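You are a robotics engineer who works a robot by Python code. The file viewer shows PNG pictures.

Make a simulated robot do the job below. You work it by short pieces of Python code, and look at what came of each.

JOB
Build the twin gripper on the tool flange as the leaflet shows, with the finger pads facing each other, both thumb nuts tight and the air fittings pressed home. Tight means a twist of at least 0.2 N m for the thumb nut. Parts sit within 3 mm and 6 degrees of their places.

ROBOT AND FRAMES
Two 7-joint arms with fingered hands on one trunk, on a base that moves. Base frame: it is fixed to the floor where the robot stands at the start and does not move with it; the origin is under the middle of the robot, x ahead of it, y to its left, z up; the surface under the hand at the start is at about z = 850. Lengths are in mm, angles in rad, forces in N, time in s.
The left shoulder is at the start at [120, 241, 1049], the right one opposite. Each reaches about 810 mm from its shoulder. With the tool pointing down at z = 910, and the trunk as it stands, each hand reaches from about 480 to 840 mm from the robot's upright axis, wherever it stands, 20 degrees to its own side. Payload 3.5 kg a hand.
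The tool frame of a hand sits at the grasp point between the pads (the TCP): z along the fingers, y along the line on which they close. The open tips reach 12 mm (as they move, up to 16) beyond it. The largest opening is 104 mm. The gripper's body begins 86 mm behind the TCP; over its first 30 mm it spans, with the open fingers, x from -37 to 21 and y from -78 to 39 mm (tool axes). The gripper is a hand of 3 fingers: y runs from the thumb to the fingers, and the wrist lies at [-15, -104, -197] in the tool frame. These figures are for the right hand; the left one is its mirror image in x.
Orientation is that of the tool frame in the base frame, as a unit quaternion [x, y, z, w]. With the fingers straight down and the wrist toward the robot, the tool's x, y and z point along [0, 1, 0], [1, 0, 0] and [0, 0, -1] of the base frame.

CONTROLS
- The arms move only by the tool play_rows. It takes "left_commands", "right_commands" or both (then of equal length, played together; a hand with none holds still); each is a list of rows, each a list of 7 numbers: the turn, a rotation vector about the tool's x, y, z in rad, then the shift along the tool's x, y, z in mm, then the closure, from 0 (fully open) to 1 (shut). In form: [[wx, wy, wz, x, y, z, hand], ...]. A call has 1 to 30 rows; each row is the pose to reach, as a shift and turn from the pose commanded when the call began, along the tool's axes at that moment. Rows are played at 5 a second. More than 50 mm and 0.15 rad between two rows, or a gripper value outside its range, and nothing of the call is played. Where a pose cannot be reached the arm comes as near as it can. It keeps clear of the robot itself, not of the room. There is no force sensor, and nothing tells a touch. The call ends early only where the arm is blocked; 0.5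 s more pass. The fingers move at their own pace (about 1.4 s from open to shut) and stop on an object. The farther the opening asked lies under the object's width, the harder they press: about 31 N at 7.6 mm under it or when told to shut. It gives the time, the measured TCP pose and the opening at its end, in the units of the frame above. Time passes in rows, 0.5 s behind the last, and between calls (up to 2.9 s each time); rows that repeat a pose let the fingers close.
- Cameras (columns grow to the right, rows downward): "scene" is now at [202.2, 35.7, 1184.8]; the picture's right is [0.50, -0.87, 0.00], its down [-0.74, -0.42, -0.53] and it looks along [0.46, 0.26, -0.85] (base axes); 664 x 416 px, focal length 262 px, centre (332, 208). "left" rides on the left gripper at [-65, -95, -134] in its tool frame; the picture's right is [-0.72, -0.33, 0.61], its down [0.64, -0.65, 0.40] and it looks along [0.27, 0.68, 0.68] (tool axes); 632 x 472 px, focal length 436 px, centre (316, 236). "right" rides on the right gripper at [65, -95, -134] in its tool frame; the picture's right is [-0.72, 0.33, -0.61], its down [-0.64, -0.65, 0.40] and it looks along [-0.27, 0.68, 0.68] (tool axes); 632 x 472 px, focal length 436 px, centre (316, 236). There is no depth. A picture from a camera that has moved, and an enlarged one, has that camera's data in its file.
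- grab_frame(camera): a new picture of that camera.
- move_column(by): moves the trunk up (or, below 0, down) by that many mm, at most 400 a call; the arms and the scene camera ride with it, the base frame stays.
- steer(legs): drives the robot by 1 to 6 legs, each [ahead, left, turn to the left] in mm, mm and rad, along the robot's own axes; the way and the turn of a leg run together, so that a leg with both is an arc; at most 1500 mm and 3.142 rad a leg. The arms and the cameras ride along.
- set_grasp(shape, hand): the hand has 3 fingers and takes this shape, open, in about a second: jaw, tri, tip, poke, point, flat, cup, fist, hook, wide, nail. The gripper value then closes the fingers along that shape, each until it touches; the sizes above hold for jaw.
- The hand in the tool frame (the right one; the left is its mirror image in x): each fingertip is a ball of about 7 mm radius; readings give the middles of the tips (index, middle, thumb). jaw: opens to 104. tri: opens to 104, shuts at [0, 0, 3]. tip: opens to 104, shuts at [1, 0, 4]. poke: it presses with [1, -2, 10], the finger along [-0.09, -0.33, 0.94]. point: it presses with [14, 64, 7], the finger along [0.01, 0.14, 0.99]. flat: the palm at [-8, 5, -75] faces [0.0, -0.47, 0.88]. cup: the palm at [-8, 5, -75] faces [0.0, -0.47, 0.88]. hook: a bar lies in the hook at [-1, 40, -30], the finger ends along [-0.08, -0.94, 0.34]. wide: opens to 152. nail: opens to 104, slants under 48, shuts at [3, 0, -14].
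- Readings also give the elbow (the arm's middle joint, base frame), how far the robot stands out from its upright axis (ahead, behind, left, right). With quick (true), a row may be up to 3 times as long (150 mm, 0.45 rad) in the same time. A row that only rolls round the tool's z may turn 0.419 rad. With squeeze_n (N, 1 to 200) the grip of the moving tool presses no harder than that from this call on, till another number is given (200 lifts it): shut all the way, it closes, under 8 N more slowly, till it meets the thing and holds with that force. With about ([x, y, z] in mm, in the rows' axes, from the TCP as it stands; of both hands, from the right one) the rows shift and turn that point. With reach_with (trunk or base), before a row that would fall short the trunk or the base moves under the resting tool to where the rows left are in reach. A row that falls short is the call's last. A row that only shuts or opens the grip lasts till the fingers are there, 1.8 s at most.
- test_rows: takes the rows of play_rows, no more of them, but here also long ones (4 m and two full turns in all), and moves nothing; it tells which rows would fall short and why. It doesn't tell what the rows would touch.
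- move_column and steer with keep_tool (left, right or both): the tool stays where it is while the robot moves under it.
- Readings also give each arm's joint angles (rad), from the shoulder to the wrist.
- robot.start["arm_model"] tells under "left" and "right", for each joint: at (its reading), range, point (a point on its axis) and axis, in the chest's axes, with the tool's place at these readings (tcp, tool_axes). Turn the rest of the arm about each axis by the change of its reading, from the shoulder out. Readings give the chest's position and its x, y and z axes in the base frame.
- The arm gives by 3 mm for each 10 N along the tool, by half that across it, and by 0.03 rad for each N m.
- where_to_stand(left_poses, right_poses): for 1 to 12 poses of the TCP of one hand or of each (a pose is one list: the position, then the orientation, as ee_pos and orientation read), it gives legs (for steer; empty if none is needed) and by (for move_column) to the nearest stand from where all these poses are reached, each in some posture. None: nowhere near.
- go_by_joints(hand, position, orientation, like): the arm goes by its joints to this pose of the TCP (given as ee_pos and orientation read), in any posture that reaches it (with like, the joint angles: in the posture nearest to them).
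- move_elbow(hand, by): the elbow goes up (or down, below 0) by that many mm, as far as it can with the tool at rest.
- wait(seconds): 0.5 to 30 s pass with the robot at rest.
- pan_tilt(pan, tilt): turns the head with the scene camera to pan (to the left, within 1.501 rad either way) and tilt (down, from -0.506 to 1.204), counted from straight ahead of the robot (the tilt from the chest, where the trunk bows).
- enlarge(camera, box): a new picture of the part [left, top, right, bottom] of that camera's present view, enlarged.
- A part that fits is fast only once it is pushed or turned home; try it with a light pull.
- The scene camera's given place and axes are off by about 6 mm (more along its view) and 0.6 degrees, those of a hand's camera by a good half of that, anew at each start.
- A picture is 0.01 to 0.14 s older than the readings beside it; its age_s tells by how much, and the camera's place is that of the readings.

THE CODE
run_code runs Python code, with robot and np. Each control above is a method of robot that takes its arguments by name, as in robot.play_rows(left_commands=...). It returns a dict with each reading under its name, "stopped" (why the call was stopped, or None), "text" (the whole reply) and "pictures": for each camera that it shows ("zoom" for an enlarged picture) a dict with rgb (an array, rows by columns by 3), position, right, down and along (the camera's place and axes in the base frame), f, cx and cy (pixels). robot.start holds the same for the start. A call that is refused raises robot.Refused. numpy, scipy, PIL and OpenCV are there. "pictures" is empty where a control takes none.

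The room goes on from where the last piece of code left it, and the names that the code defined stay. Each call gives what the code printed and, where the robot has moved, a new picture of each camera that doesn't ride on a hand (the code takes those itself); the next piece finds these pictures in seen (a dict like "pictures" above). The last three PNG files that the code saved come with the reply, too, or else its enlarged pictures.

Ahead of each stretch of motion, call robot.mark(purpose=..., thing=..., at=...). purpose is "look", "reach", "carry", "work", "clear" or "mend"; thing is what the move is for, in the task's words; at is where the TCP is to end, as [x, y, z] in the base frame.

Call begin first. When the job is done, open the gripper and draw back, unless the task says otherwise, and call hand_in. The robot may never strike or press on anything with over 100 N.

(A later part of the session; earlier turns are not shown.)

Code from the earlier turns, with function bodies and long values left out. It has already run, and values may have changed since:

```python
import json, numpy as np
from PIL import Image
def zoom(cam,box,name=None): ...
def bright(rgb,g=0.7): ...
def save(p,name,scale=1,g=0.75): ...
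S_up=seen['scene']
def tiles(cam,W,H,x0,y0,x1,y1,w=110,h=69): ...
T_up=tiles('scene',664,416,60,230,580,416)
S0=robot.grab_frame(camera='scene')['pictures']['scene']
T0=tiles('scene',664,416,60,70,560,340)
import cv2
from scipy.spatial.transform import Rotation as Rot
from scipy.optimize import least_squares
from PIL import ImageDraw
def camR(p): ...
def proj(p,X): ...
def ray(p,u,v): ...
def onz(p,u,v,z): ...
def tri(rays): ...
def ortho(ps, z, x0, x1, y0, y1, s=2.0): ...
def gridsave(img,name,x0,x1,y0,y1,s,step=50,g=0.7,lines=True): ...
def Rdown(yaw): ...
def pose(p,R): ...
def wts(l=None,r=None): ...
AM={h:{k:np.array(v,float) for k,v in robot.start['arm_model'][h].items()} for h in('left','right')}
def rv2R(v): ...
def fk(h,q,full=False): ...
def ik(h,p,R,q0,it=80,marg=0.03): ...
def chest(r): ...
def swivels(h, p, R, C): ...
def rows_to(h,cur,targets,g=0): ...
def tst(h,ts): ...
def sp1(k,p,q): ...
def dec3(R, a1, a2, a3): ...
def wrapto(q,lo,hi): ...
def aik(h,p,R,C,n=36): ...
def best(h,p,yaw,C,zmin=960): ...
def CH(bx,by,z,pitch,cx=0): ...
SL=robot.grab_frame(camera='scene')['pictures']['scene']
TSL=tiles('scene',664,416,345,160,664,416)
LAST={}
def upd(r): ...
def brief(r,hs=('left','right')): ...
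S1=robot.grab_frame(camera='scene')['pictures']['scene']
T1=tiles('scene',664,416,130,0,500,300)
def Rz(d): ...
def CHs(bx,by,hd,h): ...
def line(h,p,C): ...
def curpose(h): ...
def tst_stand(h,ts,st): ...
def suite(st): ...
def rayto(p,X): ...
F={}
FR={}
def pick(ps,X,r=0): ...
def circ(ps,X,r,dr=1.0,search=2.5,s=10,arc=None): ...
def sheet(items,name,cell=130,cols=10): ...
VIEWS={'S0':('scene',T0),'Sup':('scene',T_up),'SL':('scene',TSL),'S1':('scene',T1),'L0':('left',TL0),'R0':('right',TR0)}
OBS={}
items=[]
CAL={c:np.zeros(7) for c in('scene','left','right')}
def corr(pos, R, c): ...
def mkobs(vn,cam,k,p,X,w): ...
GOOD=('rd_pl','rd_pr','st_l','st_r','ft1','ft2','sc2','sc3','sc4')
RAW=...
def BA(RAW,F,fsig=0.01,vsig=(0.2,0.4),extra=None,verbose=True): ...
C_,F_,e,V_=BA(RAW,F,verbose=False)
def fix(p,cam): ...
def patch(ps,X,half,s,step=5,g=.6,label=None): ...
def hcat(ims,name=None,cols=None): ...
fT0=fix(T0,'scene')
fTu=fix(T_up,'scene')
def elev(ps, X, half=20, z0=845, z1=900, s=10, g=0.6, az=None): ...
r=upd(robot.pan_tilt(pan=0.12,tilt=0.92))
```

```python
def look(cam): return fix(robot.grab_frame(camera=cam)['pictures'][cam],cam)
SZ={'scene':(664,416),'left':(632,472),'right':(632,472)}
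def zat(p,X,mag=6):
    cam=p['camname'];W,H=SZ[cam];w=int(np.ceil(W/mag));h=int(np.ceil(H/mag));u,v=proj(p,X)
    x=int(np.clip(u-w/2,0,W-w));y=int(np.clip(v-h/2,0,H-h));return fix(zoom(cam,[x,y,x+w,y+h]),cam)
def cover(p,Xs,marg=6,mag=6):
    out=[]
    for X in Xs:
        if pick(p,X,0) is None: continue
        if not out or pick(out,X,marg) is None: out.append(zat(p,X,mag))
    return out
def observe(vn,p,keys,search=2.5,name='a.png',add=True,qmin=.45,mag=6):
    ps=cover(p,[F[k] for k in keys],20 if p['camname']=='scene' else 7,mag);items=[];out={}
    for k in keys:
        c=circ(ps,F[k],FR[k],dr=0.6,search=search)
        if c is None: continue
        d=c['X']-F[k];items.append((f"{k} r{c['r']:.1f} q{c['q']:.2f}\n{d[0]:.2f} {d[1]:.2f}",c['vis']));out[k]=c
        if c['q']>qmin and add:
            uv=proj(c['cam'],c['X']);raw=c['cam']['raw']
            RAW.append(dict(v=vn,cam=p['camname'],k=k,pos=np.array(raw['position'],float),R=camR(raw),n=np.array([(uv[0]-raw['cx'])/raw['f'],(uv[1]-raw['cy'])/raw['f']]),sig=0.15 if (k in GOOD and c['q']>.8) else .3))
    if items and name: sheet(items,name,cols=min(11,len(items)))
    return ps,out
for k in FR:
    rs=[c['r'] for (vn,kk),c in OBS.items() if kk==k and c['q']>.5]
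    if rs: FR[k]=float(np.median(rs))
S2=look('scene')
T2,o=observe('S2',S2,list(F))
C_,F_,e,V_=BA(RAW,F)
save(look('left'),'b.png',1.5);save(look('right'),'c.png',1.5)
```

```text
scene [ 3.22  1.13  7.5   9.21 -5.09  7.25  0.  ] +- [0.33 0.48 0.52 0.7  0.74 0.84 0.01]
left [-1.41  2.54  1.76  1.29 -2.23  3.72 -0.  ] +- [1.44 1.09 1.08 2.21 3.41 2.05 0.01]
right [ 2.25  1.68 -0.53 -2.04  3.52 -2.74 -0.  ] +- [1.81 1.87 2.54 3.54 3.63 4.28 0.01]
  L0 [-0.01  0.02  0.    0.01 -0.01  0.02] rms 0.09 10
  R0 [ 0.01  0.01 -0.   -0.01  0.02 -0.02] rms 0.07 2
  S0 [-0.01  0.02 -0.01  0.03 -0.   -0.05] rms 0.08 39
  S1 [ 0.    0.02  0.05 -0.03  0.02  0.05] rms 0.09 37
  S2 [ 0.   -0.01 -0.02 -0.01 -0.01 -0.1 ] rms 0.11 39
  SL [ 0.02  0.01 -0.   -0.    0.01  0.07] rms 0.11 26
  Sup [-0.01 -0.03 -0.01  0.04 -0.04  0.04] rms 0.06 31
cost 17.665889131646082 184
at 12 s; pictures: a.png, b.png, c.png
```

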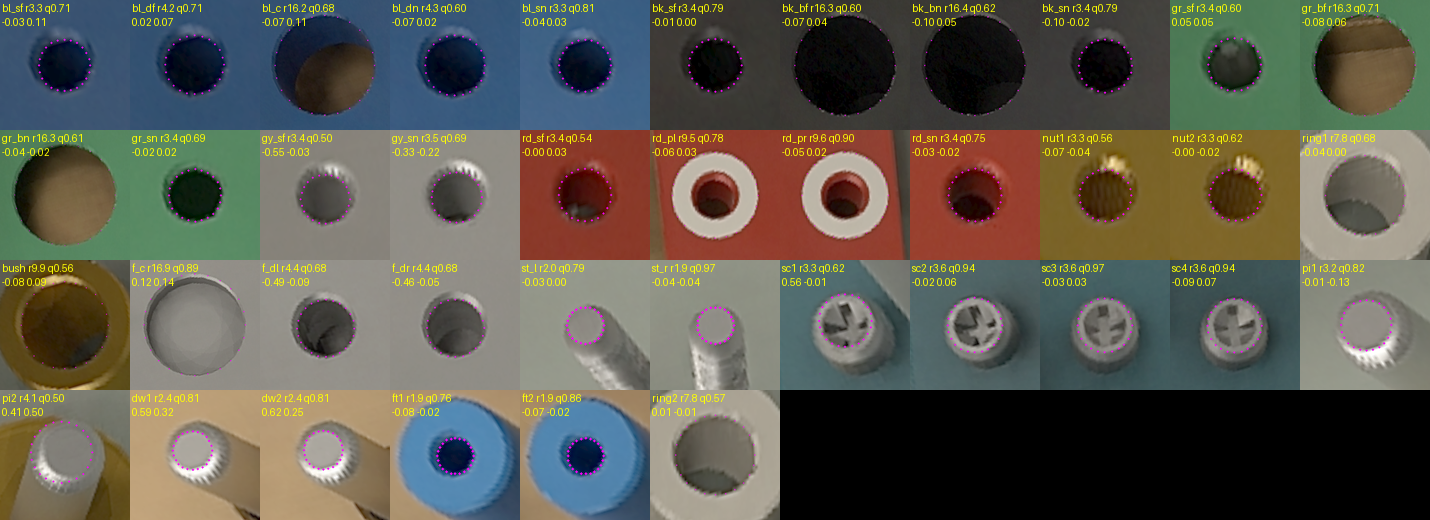

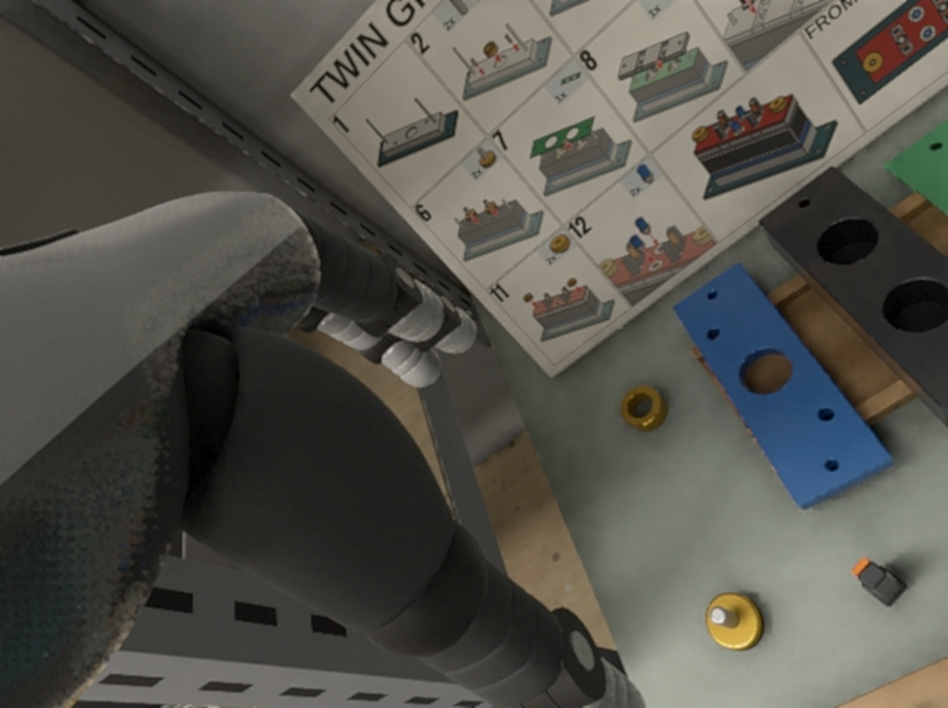

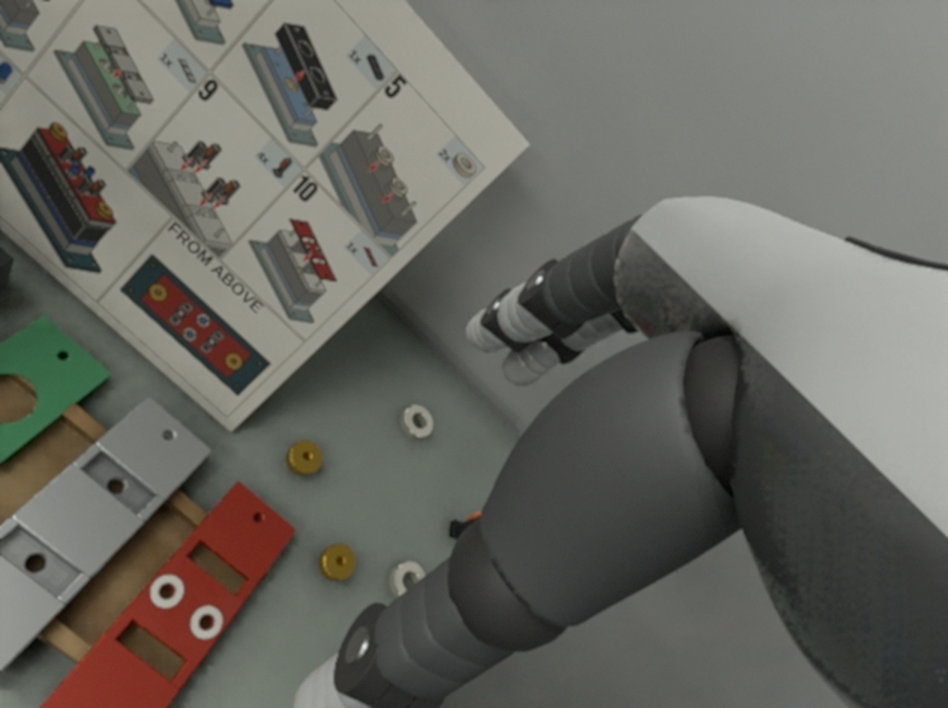

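```python
CAL.update(C_);F.update(F_)
L1=look('left');R1=look('right')
TL1,o=observe('L1',L1,['bush','pi1','bl_sf','bl_df','bl_c','bl_dn','bl_sn','bk_sf','bk_bf','bk_bn','gr_sf'],search=3,name='a.png')
TR1,o=observe('R1',R1,['gr_sf','gy_sf','rd_sf','rd_pl','rd_pr','nut1','nut2','ring2'],search=3,name='b.png')
C_,F_,e,V_=BA(RAW,F);CAL.update(C_);F.update(F_)
for h,p in(('left',L1),('right',R1)):
    P,R=curpose(h);print(h,R.T@(p['raw']['position']-P),(camR(p['raw'])@R).round(4))
print(F['st_l'],F['st_r'],F['f_c'])
```

```text
scene [ 3.17  1.17  7.48  9.27 -4.91  7.07  0.  ] +- [0.33 0.47 0.51 0.7  0.71 0.8  0.01]
left [-1.99  2.13  1.17  2.18 -0.83  4.45 -0.  ] +- [1.17 0.97 0.89 1.88 2.71 1.36 0.01]
right [ 2.51  1.87 -0.06 -0.76  0.18 -5.63  0.  ] +- [1.22 1.6  0.91 2.75 2.27 2.22 0.01]
  L0 [-0.02  0.23  0.06 -0.36 -0.05  0.25] rms 0.15 10
  L1 [ 0.01 -0.21 -0.06  0.38  0.05 -0.22] rms 0.09 11
  R0 [ 0.16  0.09  0.05 -0.17  0.35 -0.07] rms 0.24 2
  R1 [-0.14 -0.07 -0.05  0.16 -0.35  0.04] rms 0.08 8
  S0 [-0.01  0.01 -0.01  0.09  0.09 -0.11] rms 0.09 39
  S1 [ 0.02  0.01  0.08 -0.04 -0.02  0.09] rms 0.09 37
  S2 [-0.01 -0.01 -0.05  0.   -0.   -0.07] rms 0.11 39
  SL [ 0.01  0.03  0.01 -0.1  -0.02  0.07] rms 0.11 26
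  Sup [-0.02 -0.04 -0.01  0.07 -0.06  0.02] rms 0.07 31
cost 27.01961628808608 203
left [ -64.67369325  -94.89422217 -131.3       ] [[-0.7196 -0.3249  0.6137]
 [ 0.6399 -0.6535  0.4043]
 [ 0.2697  0.6836  0.6782]]
right [  65.54098361  -95.75081967 -134.        ] [[-0.7189  0.3257 -0.614 ]
 [-0.6406 -0.6534  0.4034]
 [-0.2698  0.6834  0.6784]]
[278.27232773 254.05348596 958.92883015] [293.03686049 108.77368239 958.94432232] [285.56717812 181.26191609 877.73044608]
at 12 s; pictures: a.png, b.png
```

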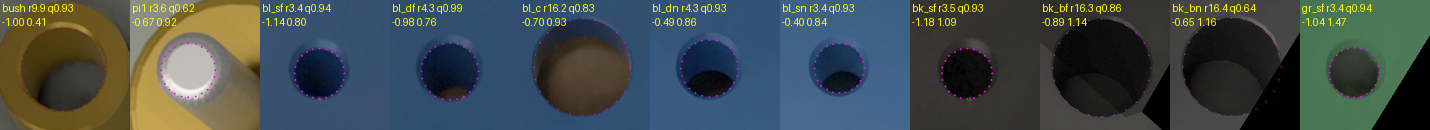

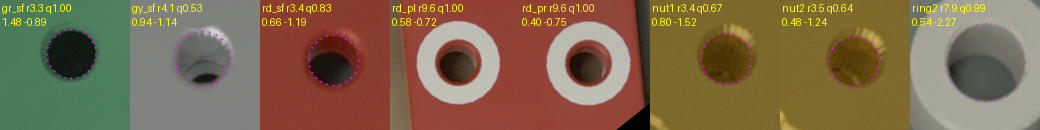

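```python
for i in range(2):
    r=robot.grab_frame(camera='left');print(r['text'],r.keys());print({k:(v if k!='rgb' else 0) for k,v in r['pictures']['left'].items()})
print(LAST)
for h in AM:
    p,R=fk(h,np.array(LAST[h+'_joint angles']));C=chest(LAST);print(h,C[0]+C[1]@p,LAST[h+'_ee_pos'])
print(L1['raw']['position'],R1['raw']['position'])
```

```text
taken dict_keys(['stopped', 'text', 'taken', 'pictures'])
{'position': array([ 244. ,  339.7, 1277.5]), 'right': array([-0.191 , -0.7661, -0.6137]), 'down': array([-0.7574,  0.5127, -0.4043]), 'along': array([ 0.6244,  0.3876, -0.6782]), 'f': 435.9, 'cx': 316.0, 'cy': 236.0, 'age_s': 0.05, 'rgb': 0}
taken dict_keys(['stopped', 'text', 'taken', 'pictures'])
{'position': array([ 244. ,  339.7, 1277.5]), 'right': array([-0.191 , -0.7661, -0.6137]), 'down': array([-0.7574,  0.5127, -0.4043]), 'along': array([ 0.6244,  0.3876, -0.6782]), 'f': 435.9, 'cx': 316.0, 'cy': 236.0, 'age_s': 0.05, 'rgb': 0}
{'stopped': None, 'time': 11.6, 'left_ee_pos': [325.8, 420.3, 1146.2], 'left_orientation': [0.641, 0.768, 0.0, 0.0], 'left_finger_gap': 103.7, 'left_shape': 'jaw', 'left_fingertips': [[-6.2, 58.5, 3.0], [11.1, 58.4, 4.0], [0.2, -58.7, 1.8]], 'left_joint angles': [1.806, 1.189, -1.155, 2.159, 1.36, -1.602, 0.925], 'left_elbow': [36.4, 592.1, 1224.7], 'right_ee_pos': [470.7, 51.8, 1187.2], 'right_orientation': [0.64, 0.768, 0.0, 0.0], 'right_finger_gap': 103.6, 'right_shape': 'jaw', 'right_fingertips': [[6.0, 58.7, 2.9], [-11.0, 59.1, 3.8], [0.0, -58.7, 2.4]], 'right_joint angles': [1.904, 0.468, -1.216, 1.707, 1.196, -1.754, 1.133], 'right_elbow': [326.1, -233.5, 1268.6], 'trunk travel left (down, up)': [-297.0, 457.0], 'robot x, y, heading': [-73.1, 54.2, 0.179], 'stands out': [609.0, 240.0, 581.0, 422.0], 'chest position': [-25.9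, 61.7, 1204.1], 'chest axes': [[0.9755, 0.1778, -0.1295], [-0.1793, 0.9838, 0.0], [0.1274, 0.0232, 0.9916]], 'head pan, tilt': [0.119, 0.92], 'arm_model': {'left': {'at': [2.28045, 1.00391, -0.95923, 1.92108, 1.60483, -2.0101, 0.88872], 'range': [[-1.15192, 2.96706], [-0.40143, 2.56563], [-2.56563, 2.56563], [0.03491, 2.51327], [-2.86234, 2.86234], [-2.00713, 2.00713], [-3.00197, 3.00197]], 'point': [[20.0, 173.5, 0.0], [20.0, 240.5, 0.0], [56.9, 316.8, 31.7], [147.2, 482.3, 131.0], [159.7, 438.1, 212.6], [159.9, 305.1, 347.3], [204.0, 305.1, 314.3]], 'axis': [[0.0, -1.0, 0.0], [-0.6516, 0.0, 0.7586], [-0.4074, -0.8436, -0.3499], [0.9009, -0.3083, -0.3056], [-0.001, 0.7026, -0.7116], [-0.4646, -0.6305, -0.6218], [-0.8011, -0.0001, 0.5986]], 'slides': [False, False, False, False, False, False, False], 'tcp': [315.3, 290.1, 187.1], 'tool_axes': [[-0.0001, 1.0, -0.0001], [0.9601, 0.0002, 0.2795], [0.2795, 0.0, -0.9601]]}, 'right': {'at': [2.34817, 0.33667, -1.05261, 1.44653, 1.35158, -2.00992, 1.02224], 'range': [[-1.15192, 2.96706], [-0.40143, 2.56563], [-2.56563, 2.56563], [0.03491, 2.51327], [-2.86234, 2.86234], [-2.00713, 2.00713], [-3.00197, 3.00197]], 'point': [[20.0, -173.5, 0.0], [20.0, -240.5, 0.0], [80.9, -270.4, 59.9], [218.8, -316.6, 215.6], [233.3, -260.1, 288.8], [222.2, -113.8, 408.5], [266.3, -113.8, 375.6]], 'axis': [[0.0, -1.0, 0.0], [0.7014, 0.0, -0.7127], [0.6727, -0.3303, 0.662], [-0.7259, -0.4676, 0.5044], [-0.0584, 0.7726, 0.6321], [0.511, -0.5208, 0.6838], [0.801, 0.0, -0.5986]], 'slides': [False, False, False, False, False, False, False], 'tcp': [377.6, -98.8, 248.3], 'tool_axes': [[-0.0005, 1.0, -0.0007], [0.9602, 0.0006, 0.2795], [0.2795, -0.0005, -0.9602]]}}}
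left [ 324.50406061  420.2613673  1146.5499564 ] [325.8, 420.3, 1146.2]
right [ 469.77846944   51.57842618 1188.28482815] [470.7, 51.8, 1187.2]
[ 244.   339.7 1277.5] [ 364.7   99.  1321.2]
at 12 s; pictures: none, as the robot has not moved
```

```python
from scipy.interpolate import PchipInterpolator
from scipy.spatial.transform import Slerp
CMD={'left':[np.array([325.7,420.3,1145.2]),Rdown(10.3),0.0],'right':[np.array([470.5,51.6,1187.3]),Rdown(10.3),0.0]}
LOG=[]
def RR_(a): return Rdown(a) if np.isscalar(a) else np.array(a)
def path(h,wps,v=40,w=0.13,rad=35,acc=0.4,vend=None,gspan=None):
    """wps: [(pos,yaw|R[,grip])]; corners rounded; returns list of (p,R,g) rows"""
    p0,R0_,g0=CMD[h];P=[p0];Rs=[R0_];G=[g0]
    for wp in wps:
        P.append(np.array(wp[0],float));Rs.append(Rs[-1] if wp[1] is None else RR_(wp[1]));G.append(wp[2] if len(wp)>2 else G[-1])
    P=np.array(P);rv=[Rot.from_matrix(Rs[i+1]@Rs[i].T).magnitude() for i in range(len(P)-1)]
    L=np.array([max(np.linalg.norm(P[i+1]-P[i]),rv[i]*v/w,abs(G[i+1]-G[i])*v/0.14,1e-3) for i in range(len(P)-1)]);S=np.r_[0,np.cumsum(L)]
    sl=Slerp(S,Rot.from_matrix(Rs));lin=lambda s:np.array([np.interp(s,S,P[:,k]) for k in range(3)])
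    def pos(s):
        for i in range(1,len(P)-1):
            ra=min(rad/max(np.linalg.norm(P[i]-P[i-1]),1e-6),.5)*L[i-1];rb=min(rad/max(np.linalg.norm(P[i+1]-P[i]),1e-6),.5)*L[i]
            if S[i]-ra<s<S[i]+rb:
                t=(s-S[i]+ra)/(ra+rb);return (1-t)**2*lin(S[i]-ra)+2*t*(1-t)*P[i]+t*t*lin(S[i]+rb)
        return lin(s)
    n=1
    while True:
        k=np.arange(n);st=np.minimum(np.minimum((k+1)*acc*v,(n-k)*(vend or acc*v*.75)),v)
        if st.sum()>=S[-1]: break
        n+=1
    ss=np.minimum(np.cumsum(st)*S[-1]/st.sum(),S[-1])
    return [(pos(s),sl(s).as_matrix(),float(np.interp(s,S,G))) for s in ss]
def torows(h,rows):
    p0,R0_,_=CMD[h]
    return [[float(x) for x in list(Rot.from_matrix(R0_.T@R).as_rotvec())+list(R0_.T@(p-p0))+[min(1,max(0,g))]] for p,R,g in rows]
def check(**kw):
    out=[]
    for h,rows in kw.items():
        rr=rows if len(rows)<=30 else [rows[int(i)] for i in np.linspace(0,len(rows)-1,30)]
        t=robot.test_rows(**{h+'_commands':torows(h,rr)})['text'].split('\n')[0];out.append(t)
    return out
def play(left=None,right=None,test=True,quiet=False,**kw):
    rows={h:list(r) for h,r in(('left',left),('right',right)) if r};n=max(len(r) for r in rows.values())
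    for h in rows: rows[h]+=[rows[h][-1]]*(n-len(rows[h]))
    if test:
        t=check(**rows)
        if any('every row' not in x for x in t): raise RuntimeError(str(t))
    for i in range(0,n,30):
        r=upd(robot.play_rows(**{h+'_commands':torows(h,rows[h][i:i+30]) for h in rows},**kw))
        for h in rows: CMD[h]=list(rows[h][i:i+30][-1])
        if r['stopped']: print('STOPPED',r['text']);raise RuntimeError(r['stopped'])
    for h in rows:
        p,R=curpose(h);e=p-CMD[h][0];er=Rot.from_matrix(R@CMD[h][1].T).as_rotvec()
        LOG.append((h,r['time'],CMD[h][0].copy(),e,er))
        if not quiet: print(f"t={r['time']} n={n} {h} cmd {CMD[h][0].round(1)} err {e.round(1)} rot {(er*1e3).round(0)} gap {r[h+'_finger_gap']} tips {r[h+'_fingertips']} elbow {r[h+'_elbow']} q {r[h+'_joint angles']}")
    extra=[k for k in r if k not in robot.start]
    if extra: print({k:r[k] for k in extra})
    return r
def mark(p,t,at): robot.mark(purpose=p,thing=t,at=[float(x) for x in at])
mark('reach','dowel pin',[256,469,873])
r=upd(robot.set_grasp(shape='tip',hand='left'));brief(r,('left',))
S=look('scene');L=look('left');save(L,'a.png',1.5)
save(zoom('scene',[20,0,220,150]),'b.png',1.5,.55)
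```

```text
t=12.5 stopped=None
 left: [325.8, 420.3, 1146.2] yaw 10.3 z [ 0.  0. -1.] gap 100.4 elbow [36.4, 592.1, 1224.7] q [1.806, 1.189, -1.155, 2.159, 1.36, -1.602, 0.925]
    tips [[0.1, 55.3, 2.9], [9.4, -3.3, -43.2], [0.2, -58.7, 1.8]]
 chest [-25.9, 61.7, 1204.1] [0.9755, 0.1778, -0.1295] base [-73.1, 54.2, 0.179] out [609.0, 240.0, 581.0, 422.0]
at 12 s; pictures: scene, a.png, b.png
```

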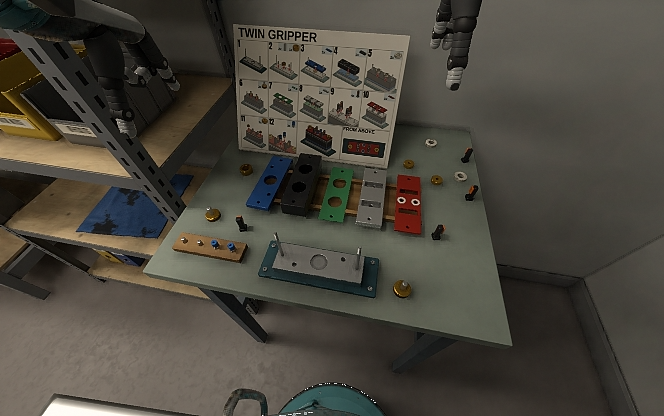

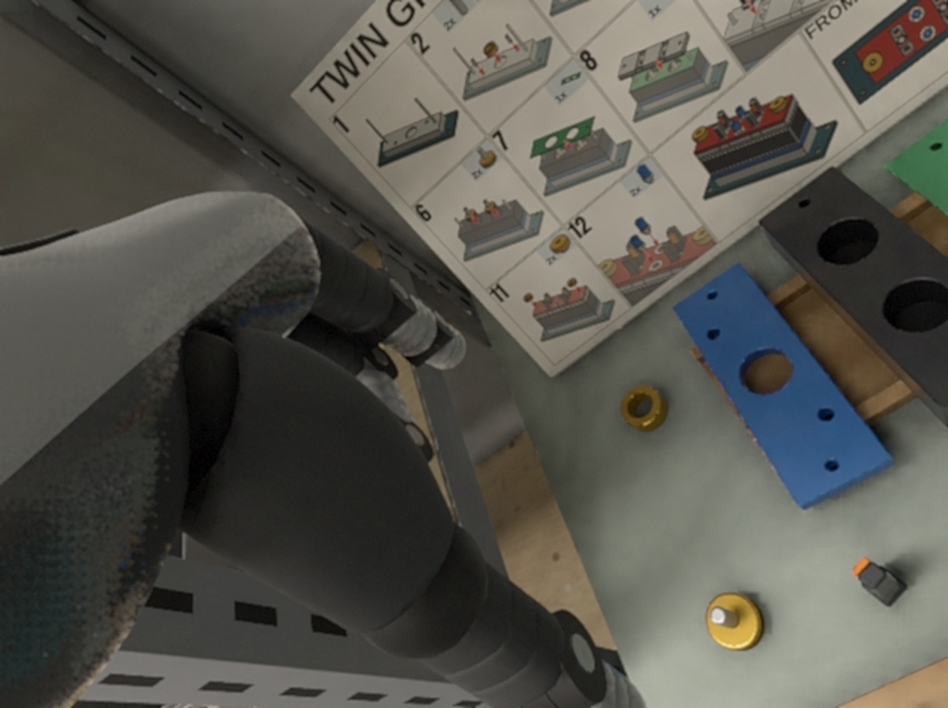

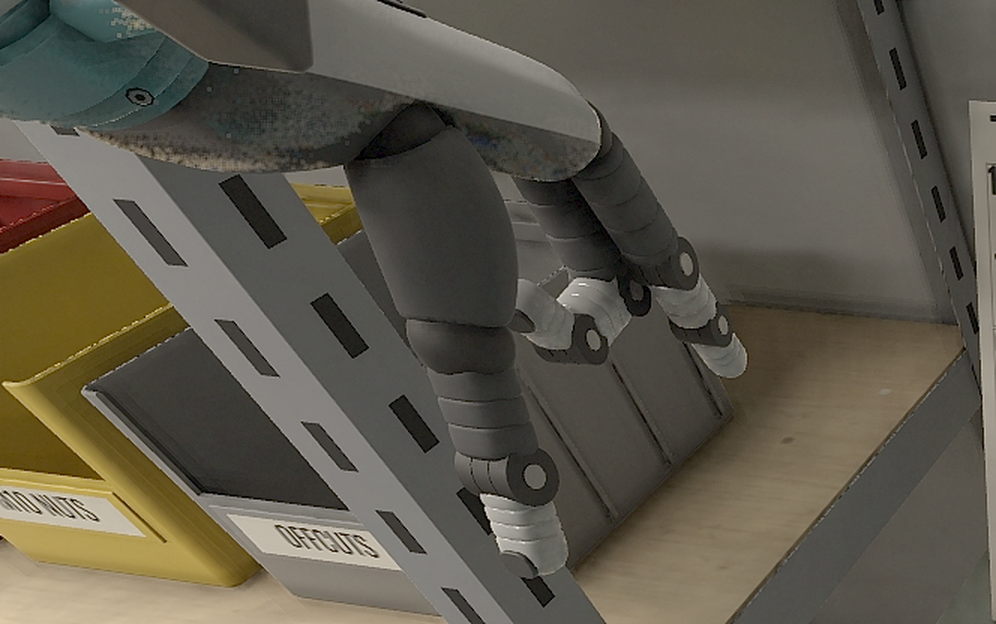

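```python
ims=[patch(ps,(340,560,900),(90,90),2.6,20,label=n) for n,ps in(('S0',fix(S0,'scene')),('Sup',fix(S_up,'scene')),('SL',fix(SL,'scene')),('S1',fix(S1,'scene')),('S2',S),('L',L))]
hcat(ims,'a.png',3)
```

```text
at 12 s; pictures: a.png
```

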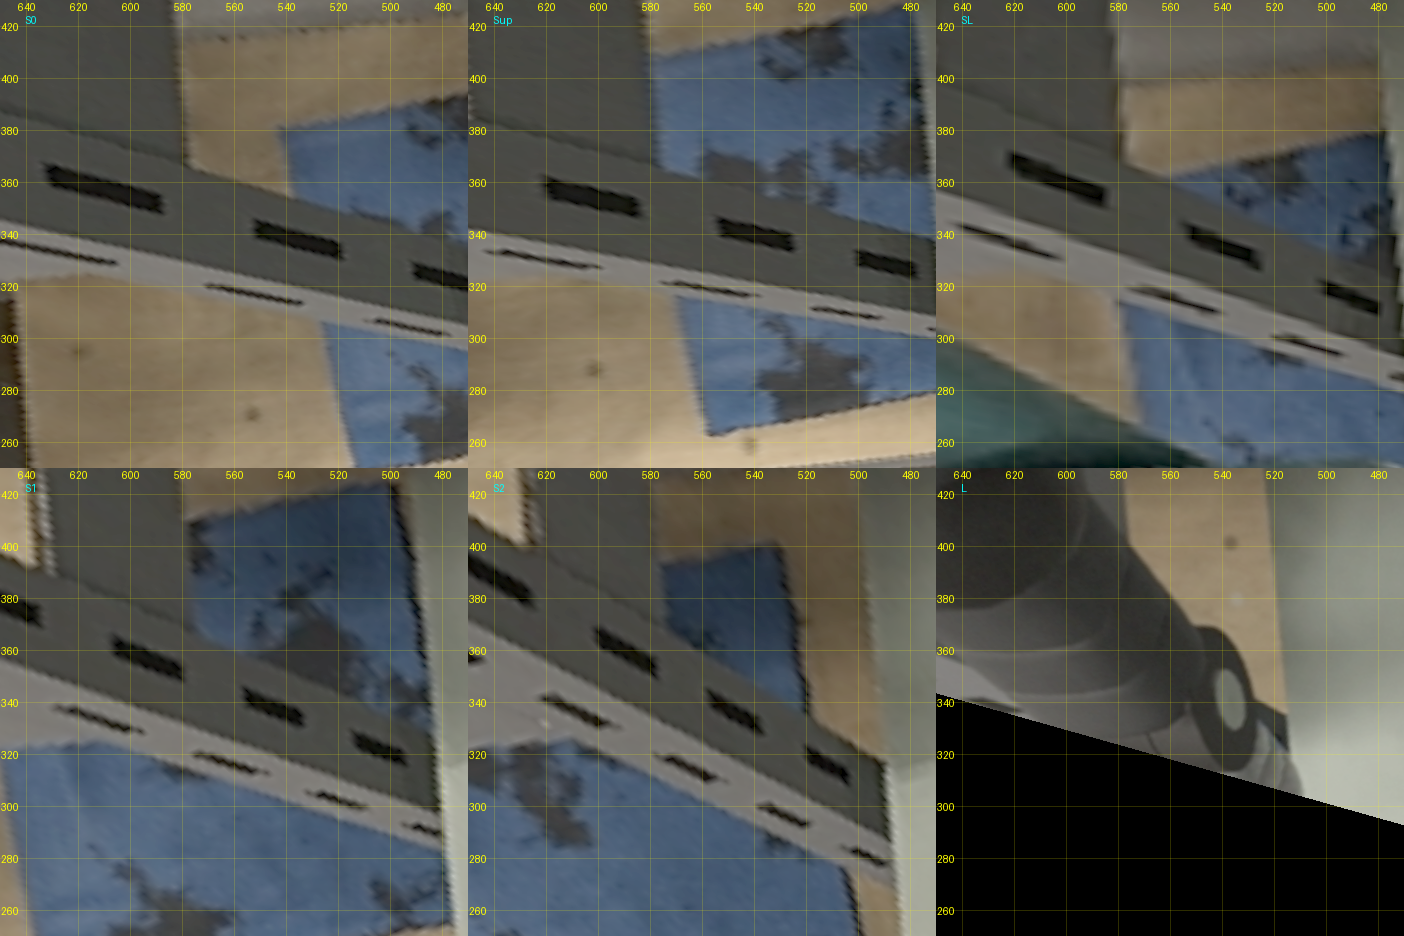

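```python
d=F['dw1'];print(d,F['dw2'])
mark('reach','dowel pin',[d[0],d[1],900])
r=play(left=path('left',[((d[0],d[1],950),-30,.72),((d[0],d[1],900),-30,.76)]))
S=look('scene');L=look('left');save(L,'a.png',1.5)
save(zat(S,(256,469,890),4),'b.png',1.5,.6)
```

```text
[256.13760968 468.99865751 873.15825164] [259.66716354 432.88490157 873.52053237]
t=14.8 n=9 left cmd [256.1 469.  900. ] err [ 0.5 -0.1  1.2] rot [-1. -3.  4.] gap 24.5 tips [[0.3, 18.5, 4.6], [8.5, -4.2, -47.3], [0.1, -21.0, 2.6]] elbow [-79.5, 604.9, 1193.3] q [1.213, 1.588, -1.464, 2.108, 1.538, -0.606, -0.25]
{"left joints allow a turn about the tool's z of": [3.142, -2.618]}
at 15 s; pictures: scene, a.png, b.png
```

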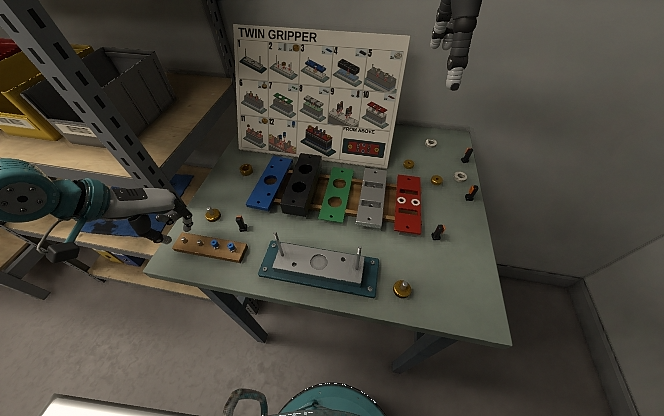

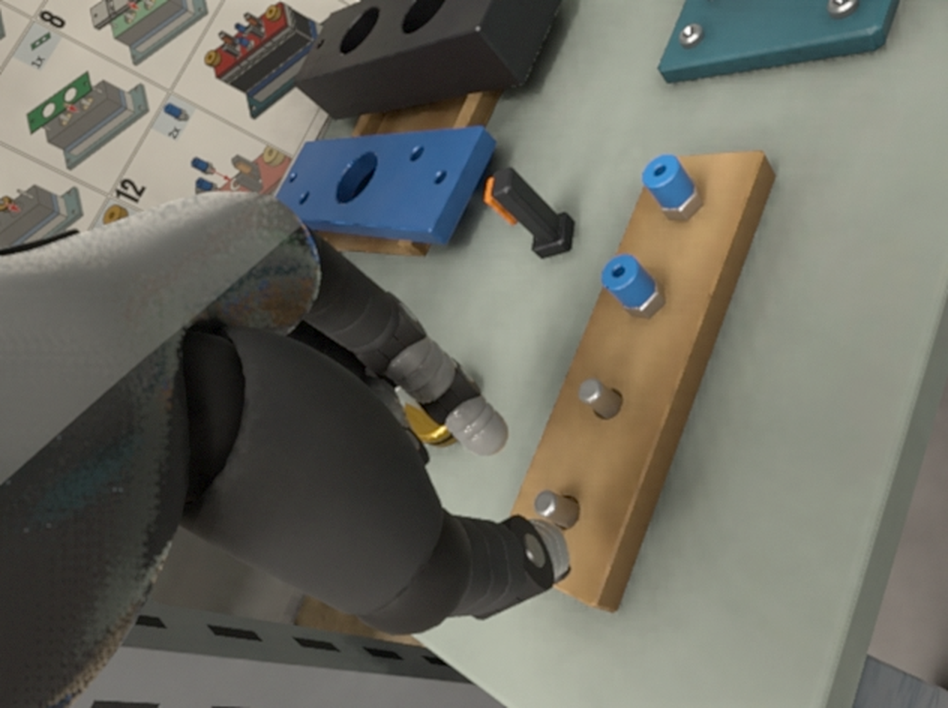

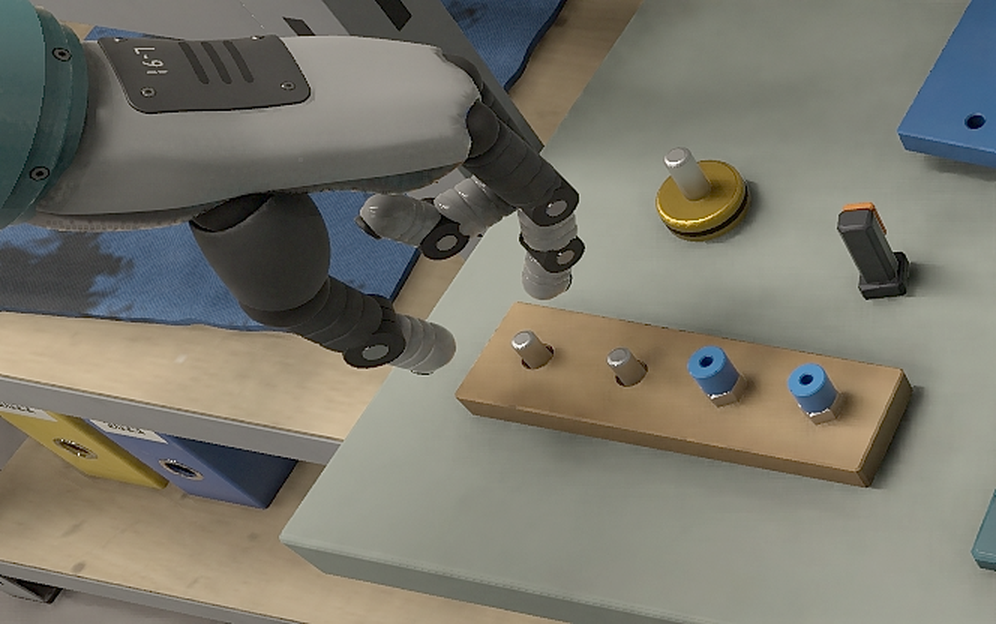

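```python
def BA(RAW,F,fsig=0.01,verbose=True,extra=None):
    keys=sorted({o['k'] for o in RAW});views=sorted({o['v'] for o in RAW});cams=['scene','left','right']
    ki=np.array([keys.index(o['k']) for o in RAW]);vi=np.array([views.index(o['v']) for o in RAW]);ci=np.array([cams.index(o['cam']) for o in RAW])
    POS=np.array([o['pos'] for o in RAW]);RR=np.array([o['R'] for o in RAW]);N=np.array([o['n'] for o in RAW]);SG=np.array([o['sig'] for o in RAW])
    nv=len(views);X0=np.array([F[k] for k in keys]);vc={o['v']:o['cam'] for o in RAW}
    VS=np.array([[.05]*3+[.15]*3 if vc[v]=='scene' else [.7]*3+[1.0]*3 for v in views])
    pri=np.array([[4,4,7,8,8,8,fsig],[2.5,2.5,4,5,5,5,fsig],[2.5,2.5,4,5,5,5,fsig]])
    def un(x): return x[:21].reshape(3,7),x[21:21+6*nv].reshape(nv,6),x[21+6*nv:].reshape(-1,3)
    def rep(x):
        C,V,X=un(x);c=C[ci];c6=c[:,:6]+V[vi]
        d=np.einsum('nij,nj->ni',RR,X[ki]-POS)-c6[:,:3];d=Rot.from_rotvec(-c6[:,3:]*1e-3).apply(d)
        return (d[:,:2]/d[:,2:]*(1+c[:,6:]*1e-3)-N)*d[:,2:]
    def res(x):
        C,V,X=un(x);e=(rep(x)/(SG[:,None]*.6));e=e/(1+(e**2).sum(1,keepdims=True)/4)**.35
        return np.concatenate([e.ravel(),(C/pri).ravel(),(V/VS).ravel(),((X-X0)/50).ravel()])
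    x0=np.r_[np.array([CAL[c] for c in cams]).ravel(),np.zeros(6*nv),X0.ravel()]
    o=least_squares(res,x0,max_nfev=40);C,V,X=un(o.x);e=rep(o.x)
    sd=np.sqrt(np.diag(np.linalg.inv(o.jac.T@o.jac)))
    if verbose:
        for i,c in enumerate(cams): print(c,C[i,:6].round(2),'+-',sd[7*i:7*i+6].round(2))
        for i,v in enumerate(views):
            if vc[v]!='scene': print(' ',v,V[i].round(2),'rms',np.sqrt((e[vi==i]**2).mean()).round(2),(vi==i).sum())
    return dict(zip(cams,C)),dict(zip(keys,X)),e,dict(zip(views,V))
TL2,o=observe('L2',L,['ft1','ft2','dw1','dw2','sc1','sc2','bl_sn','bl_dn','bl_c','bl_df','bk_sn','bk_bn'],search=3,name='a.png',mag=4)
C_,F_,e,V_=BA(RAW,F);CAL.update(C_);F.update(F_)
print(F['dw1'],F['dw2'],F['st_l'],F['f_dl'])
def draw3(p,balls=(),pts=(),lines=(),g=.6,scale=1):
    im=Image.fromarray(bright(p['rgb'],g))
    if scale!=1: im=im.resize((int(im.width*scale),int(im.height*scale)),Image.LANCZOS)
    d=ImageDraw.Draw(im)
    for X,r_ in balls:
        n=np.array(X)-p['position'];n/=np.linalg.norm(n);a=np.cross(n,[0.01,0.02,1]);a/=np.linalg.norm(a);b=np.cross(n,a)
        for t in np.linspace(0,2*np.pi,24,endpoint=False):
            u,v=proj(p,X+r_*(a*np.cos(t)+b*np.sin(t)))*scale;d.ellipse([u-1,v-1,u+1,v+1],fill=(255,0,255))
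    for X in pts:
        u,v=proj(p,X)*scale;d.ellipse([u-1.2,v-1.2,u+1.2,v+1.2],fill=(0,255,0))
    for A,B in lines:
        d.line([tuple(proj(p,A)*scale),tuple(proj(p,B)*scale)],fill=(0,255,255))
    return im
def ring(X,r_,n=20): return [np.array(X,float)+r_*np.array([np.cos(t),np.sin(t),0]) for t in np.linspace(0,2*np.pi,n,endpoint=False)]
def tips(h,P=None):
    p,R=(CMD[h][0],CMD[h][1]) if P is None else P
    return [p+R@np.array(t) for t in LAST[h+'_fingertips']]
S=fix(S,'scene');L=fix(L,'left')
tp=tips('left');b=[(t,7) for t in tp]
hcat([draw3(zat(S,CMD['left'][0]),b,ring(F['dw1'],3)),draw3(zat(L,CMD['left'][0]+[0,0,-8],3),b,ring(F['dw1'],3))],'b.png')
R=CMD['left'][1];print('cam->tcp',L['raw']['position']-R@np.array([-65,-95,-134.]))
```

```text
scene [ 3.25  1.2   7.58  9.19 -5.08  7.45] +- [0.14 0.17 0.18 0.3  0.3  0.31]
left [-0.22  2.48  1.23  3.1  -3.81  3.34] +- [0.62 0.61 0.53 1.21 1.37 0.98]
right [ 2.4   1.67 -0.04 -0.08  1.26 -6.45] +- [0.97 1.44 0.78 2.37 1.78 2.03]
  L0 [-0.39  0.66  0.39 -0.29 -0.17  0.69] rms 0.08 10
  L1 [-0.35 -0.05 -0.49  0.29 -0.09  0.02] rms 0.08 11
  L2 [ 0.72 -0.41  0.14  0.12  0.11 -0.58] rms 0.24 8
  R0 [ 0.56  0.16  0.28 -0.23  0.74  0.02] rms 0.04 2
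  R1 [-0.38 -0.03 -0.28  0.23 -0.69 -0.28] rms 0.03 8
[256.12685827 468.82686376 873.30524164] [259.77261849 433.41787406 873.02076006] [278.33102782 254.12187423 958.78674082] [266.97620674 224.62536096 877.49614598]
cam->tcp [255.67241336 468.79165125 899.4       ]
at 15 s; pictures: a.png, b.png
```

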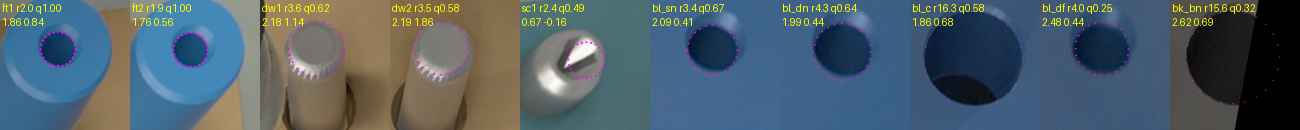

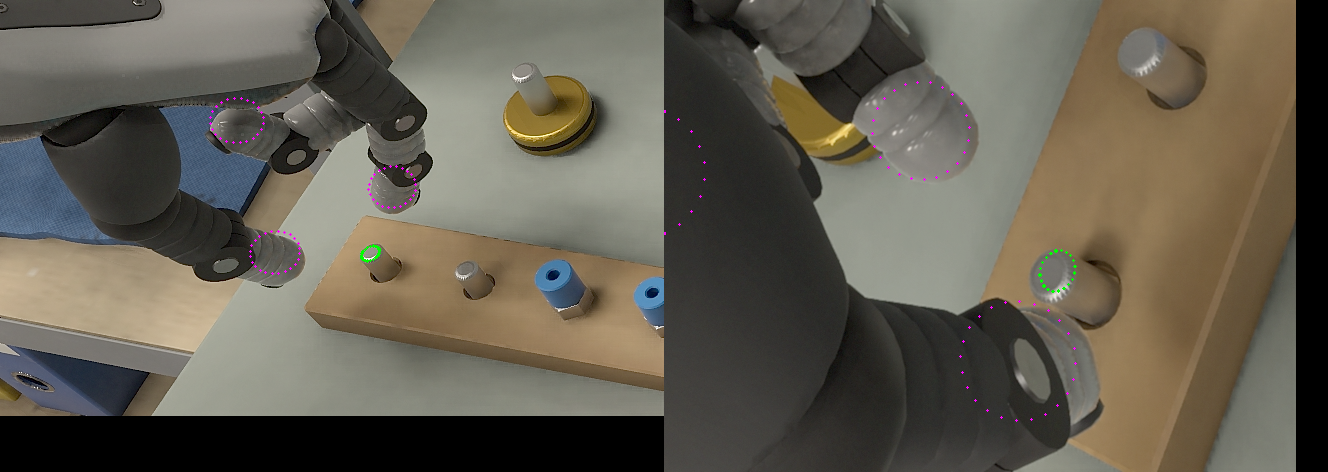

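```python
mark('reach','dowel pin',[256.3,469,873.8])
r=play(left=path('left',[((256.4,469.0,874.0),-30,.83)],v=12))
S=look('scene');L=look('left')
tp=tips('left');b=[(t,7) for t in tp]
hcat([draw3(zat(S,CMD['left'][0]),b,ring(F['dw1'],3)),draw3(zat(L,CMD['left'][0]+[0,0,-8],4),b,ring(F['dw1'],3))],'b.png')
R=CMD['left'][1];print('cam->tcp',L['raw']['position']-R@np.array([-65,-95,-134.]))
```

```text
t=16.2 n=5 left cmd [256.4 469.  874. ] err [ 1.3 -0.5  1.8] rot [-1. -3.  4.] gap 16.7 tips [[-0.5, 15.6, 4.2], [8.5, -4.2, -47.3], [0.6, -15.1, 3.1]] elbow [-72.9, 603.9, 1183.9] q [1.168, 1.553, -1.494, 2.068, 1.499, -0.539, -0.251]
{"left joints allow a turn about the tool's z of": [3.142, 0.0]}
cam->tcp [256.47241336 468.69165125 874.3       ]
at 16 s; pictures: scene, b.png
```

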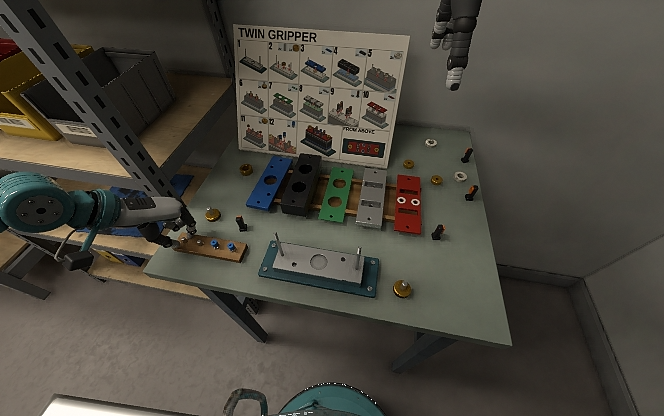

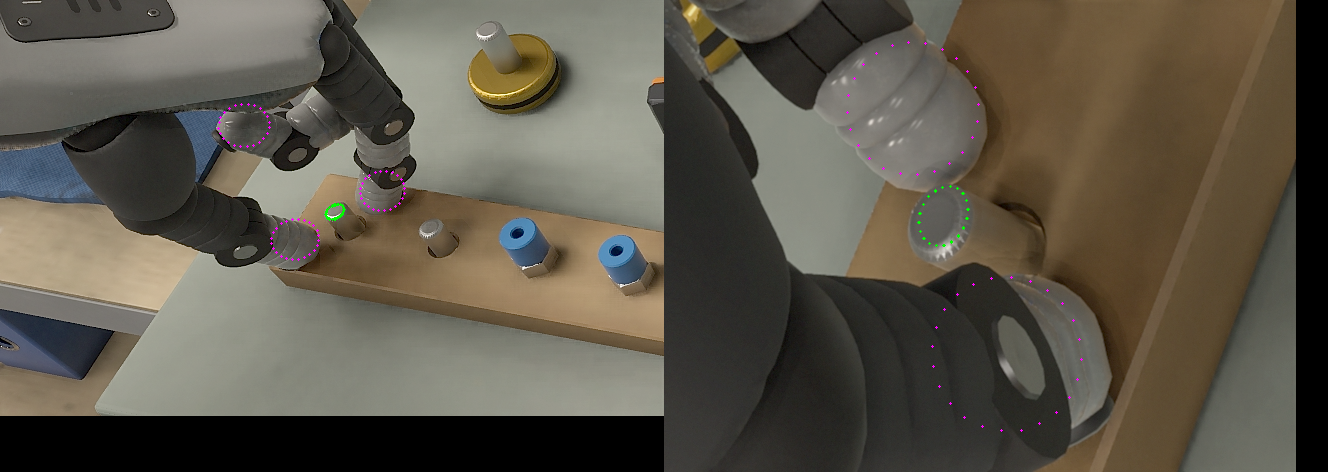

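```python
def grip(h,g,n=1,**kw): return play(**{h:[(CMD[h][0],CMD[h][1],g)]*n},test=False,**kw)
mark('reach','dowel pin',CMD['left'][0])
r=grip('left',1.0,squeeze_n=12)
S=look('scene');L=look('left')
tp=tips('left');b=[(t,7) for t in tp]
hcat([draw3(zat(S,CMD['left'][0]),b,ring(F['dw1'],3)),draw3(zat(L,CMD['left'][0]+[0,0,-8],4),b,ring(F['dw1'],3))],'b.png')
```

```text
t=16.9 n=1 left cmd [256.4 469.  874. ] err [-0.2  0.5  2.1] rot [0. 0. 4.] gap 2.8 tips [[-0.9, 10.8, 4.9], [8.5, -4.2, -47.3], [0.0, -11.3, 3.6]] elbow [-72.9, 603.9, 1183.9] q [1.169, 1.555, -1.492, 2.07, 1.499, -0.545, -0.25]
{"left joints allow a turn about the tool's z of": [3.142, 0.0]}
at 17 s; pictures: scene, b.png
```

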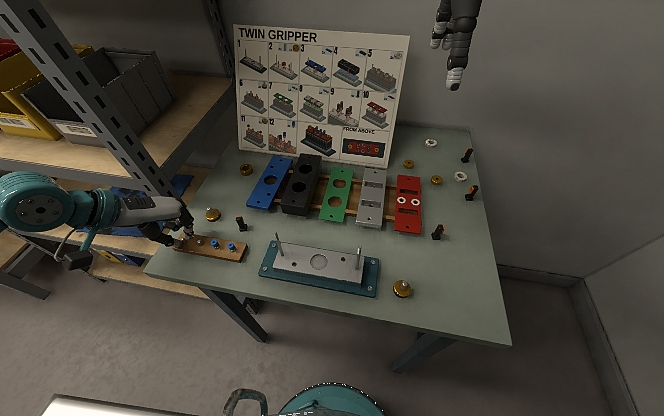

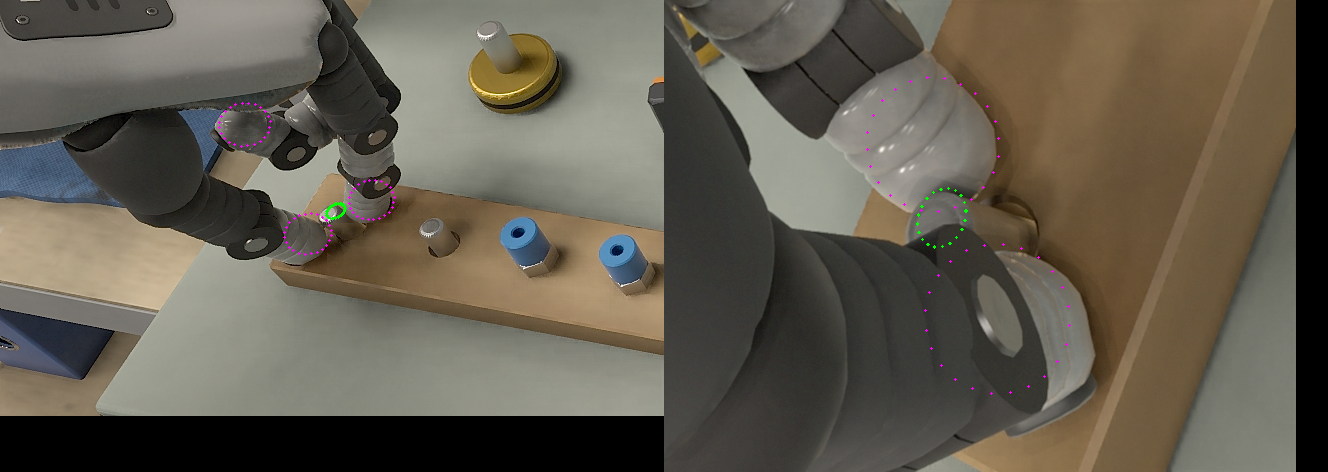

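```python
hl=F['f_dl'];mark('carry','dowel pin',[hl[0],hl[1],920])
rows=path('left',[((256.4,469,915),-30),((260,400,1005),-33),((hl[0],hl[1],1005),-40),((hl[0],hl[1],920),-40)],v=32,acc=.25,rad=30)
r=play(left=rows)
def views(h,off=(0,0,-10),pts=(),lines=(),m=(6,4),name='b.png',balls=True):
    global S,H,ZS,ZH
    S=look('scene');H=look(h);X=CMD[h][0]+off;b=[(t,7) for t in tips(h)] if balls else []
    ZS=zat(S,X,m[0]);ZH=zat(H,X,m[1])
    hcat([draw3(ZS,b,pts,lines),draw3(ZH,b,pts,lines)],name)
    R=CMD[h][1];print('cam->tcp err',(H['raw']['position']-R@np.array([-65 if h=='left' else 65,-95,-134.])-CMD[h][0]).round(1))
views('left',(0,0,-22),ring(hl,4.8))
save(H,'a.png',1.5)
```

```text
t=20.8 n=17 left cmd [267.  224.6 920. ] err [-1.   0.5 -0.8] rot [-1.  2. -2.] gap 2.4 tips [[-1.0, 7.7, 4.1], [8.8, -1.7, -58.1], [0.7, -8.5, 3.1]] elbow [87.7, 561.0, 1127.9] q [1.312, 0.962, -1.506, 2.423, 0.843, -1.038, 0.684]
{"left joints allow a turn about the tool's z of": [3.84, -1.047]}
cam->tcp err [ 0.3 -0.1 -0.2]
at 21 s; pictures: scene, b.png, a.png
```

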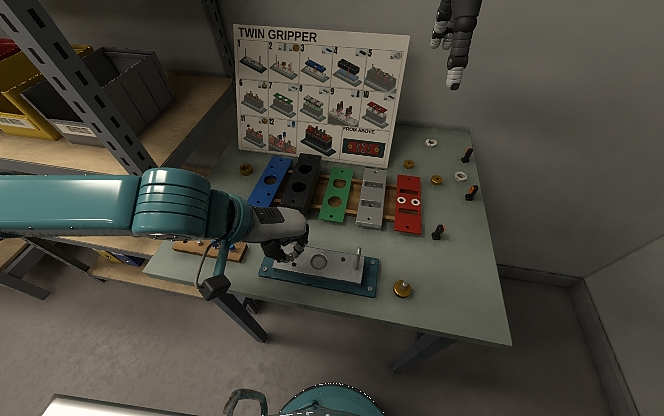

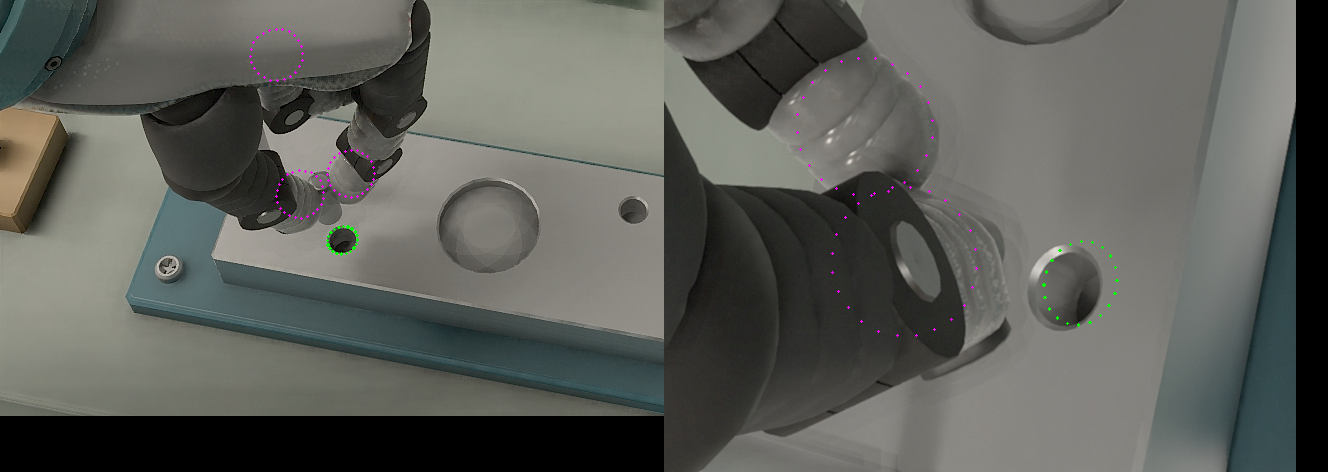

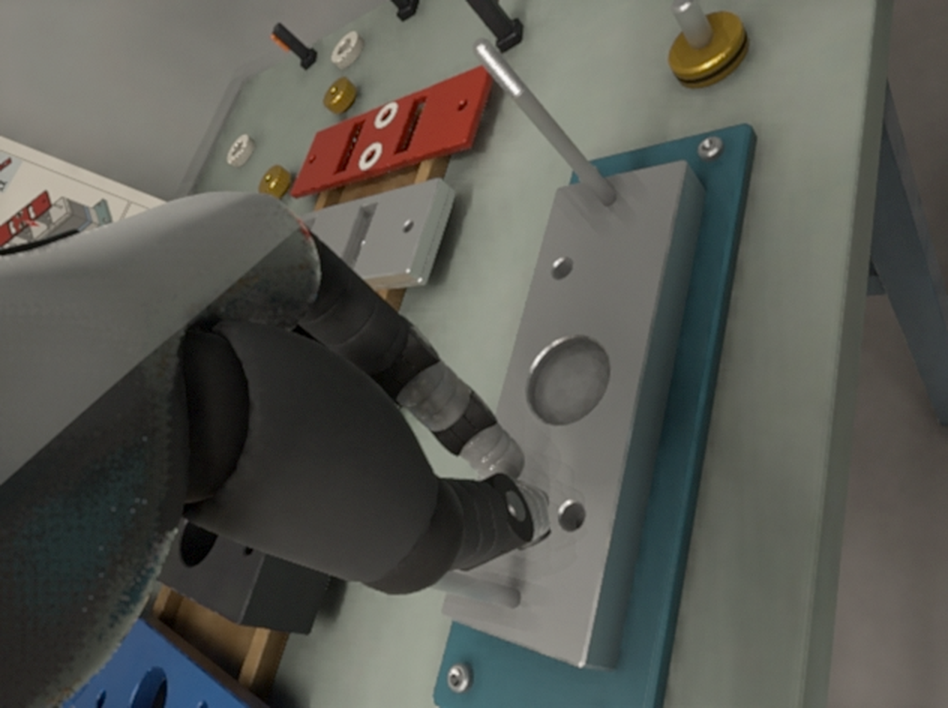

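```python
def crop(p,X,half,scale,**kw):
    u,v=proj(p,X);q=dict(p);x0=int(u-half);y0=int(v-half)
    pad=np.pad(p['rgb'],((400,400),(400,400),(0,0)));q['rgb']=pad[y0+400:y0+400+2*half,x0+400:x0+400+2*half];q['cx']=p['cx']-x0;q['cy']=p['cy']-y0
    return draw3(q,scale=scale,**kw)
X=CMD['left'][0]+[0,0,-12];ZH=zat(H,X,6)
hcat([crop(ZS,X,70,5),crop(ZH,X,175,2)],'a.png')
hcat([elev(ZS,X,20,870,935,14)],'b.png')
```

```text
at 21 s; pictures: a.png, b.png
```

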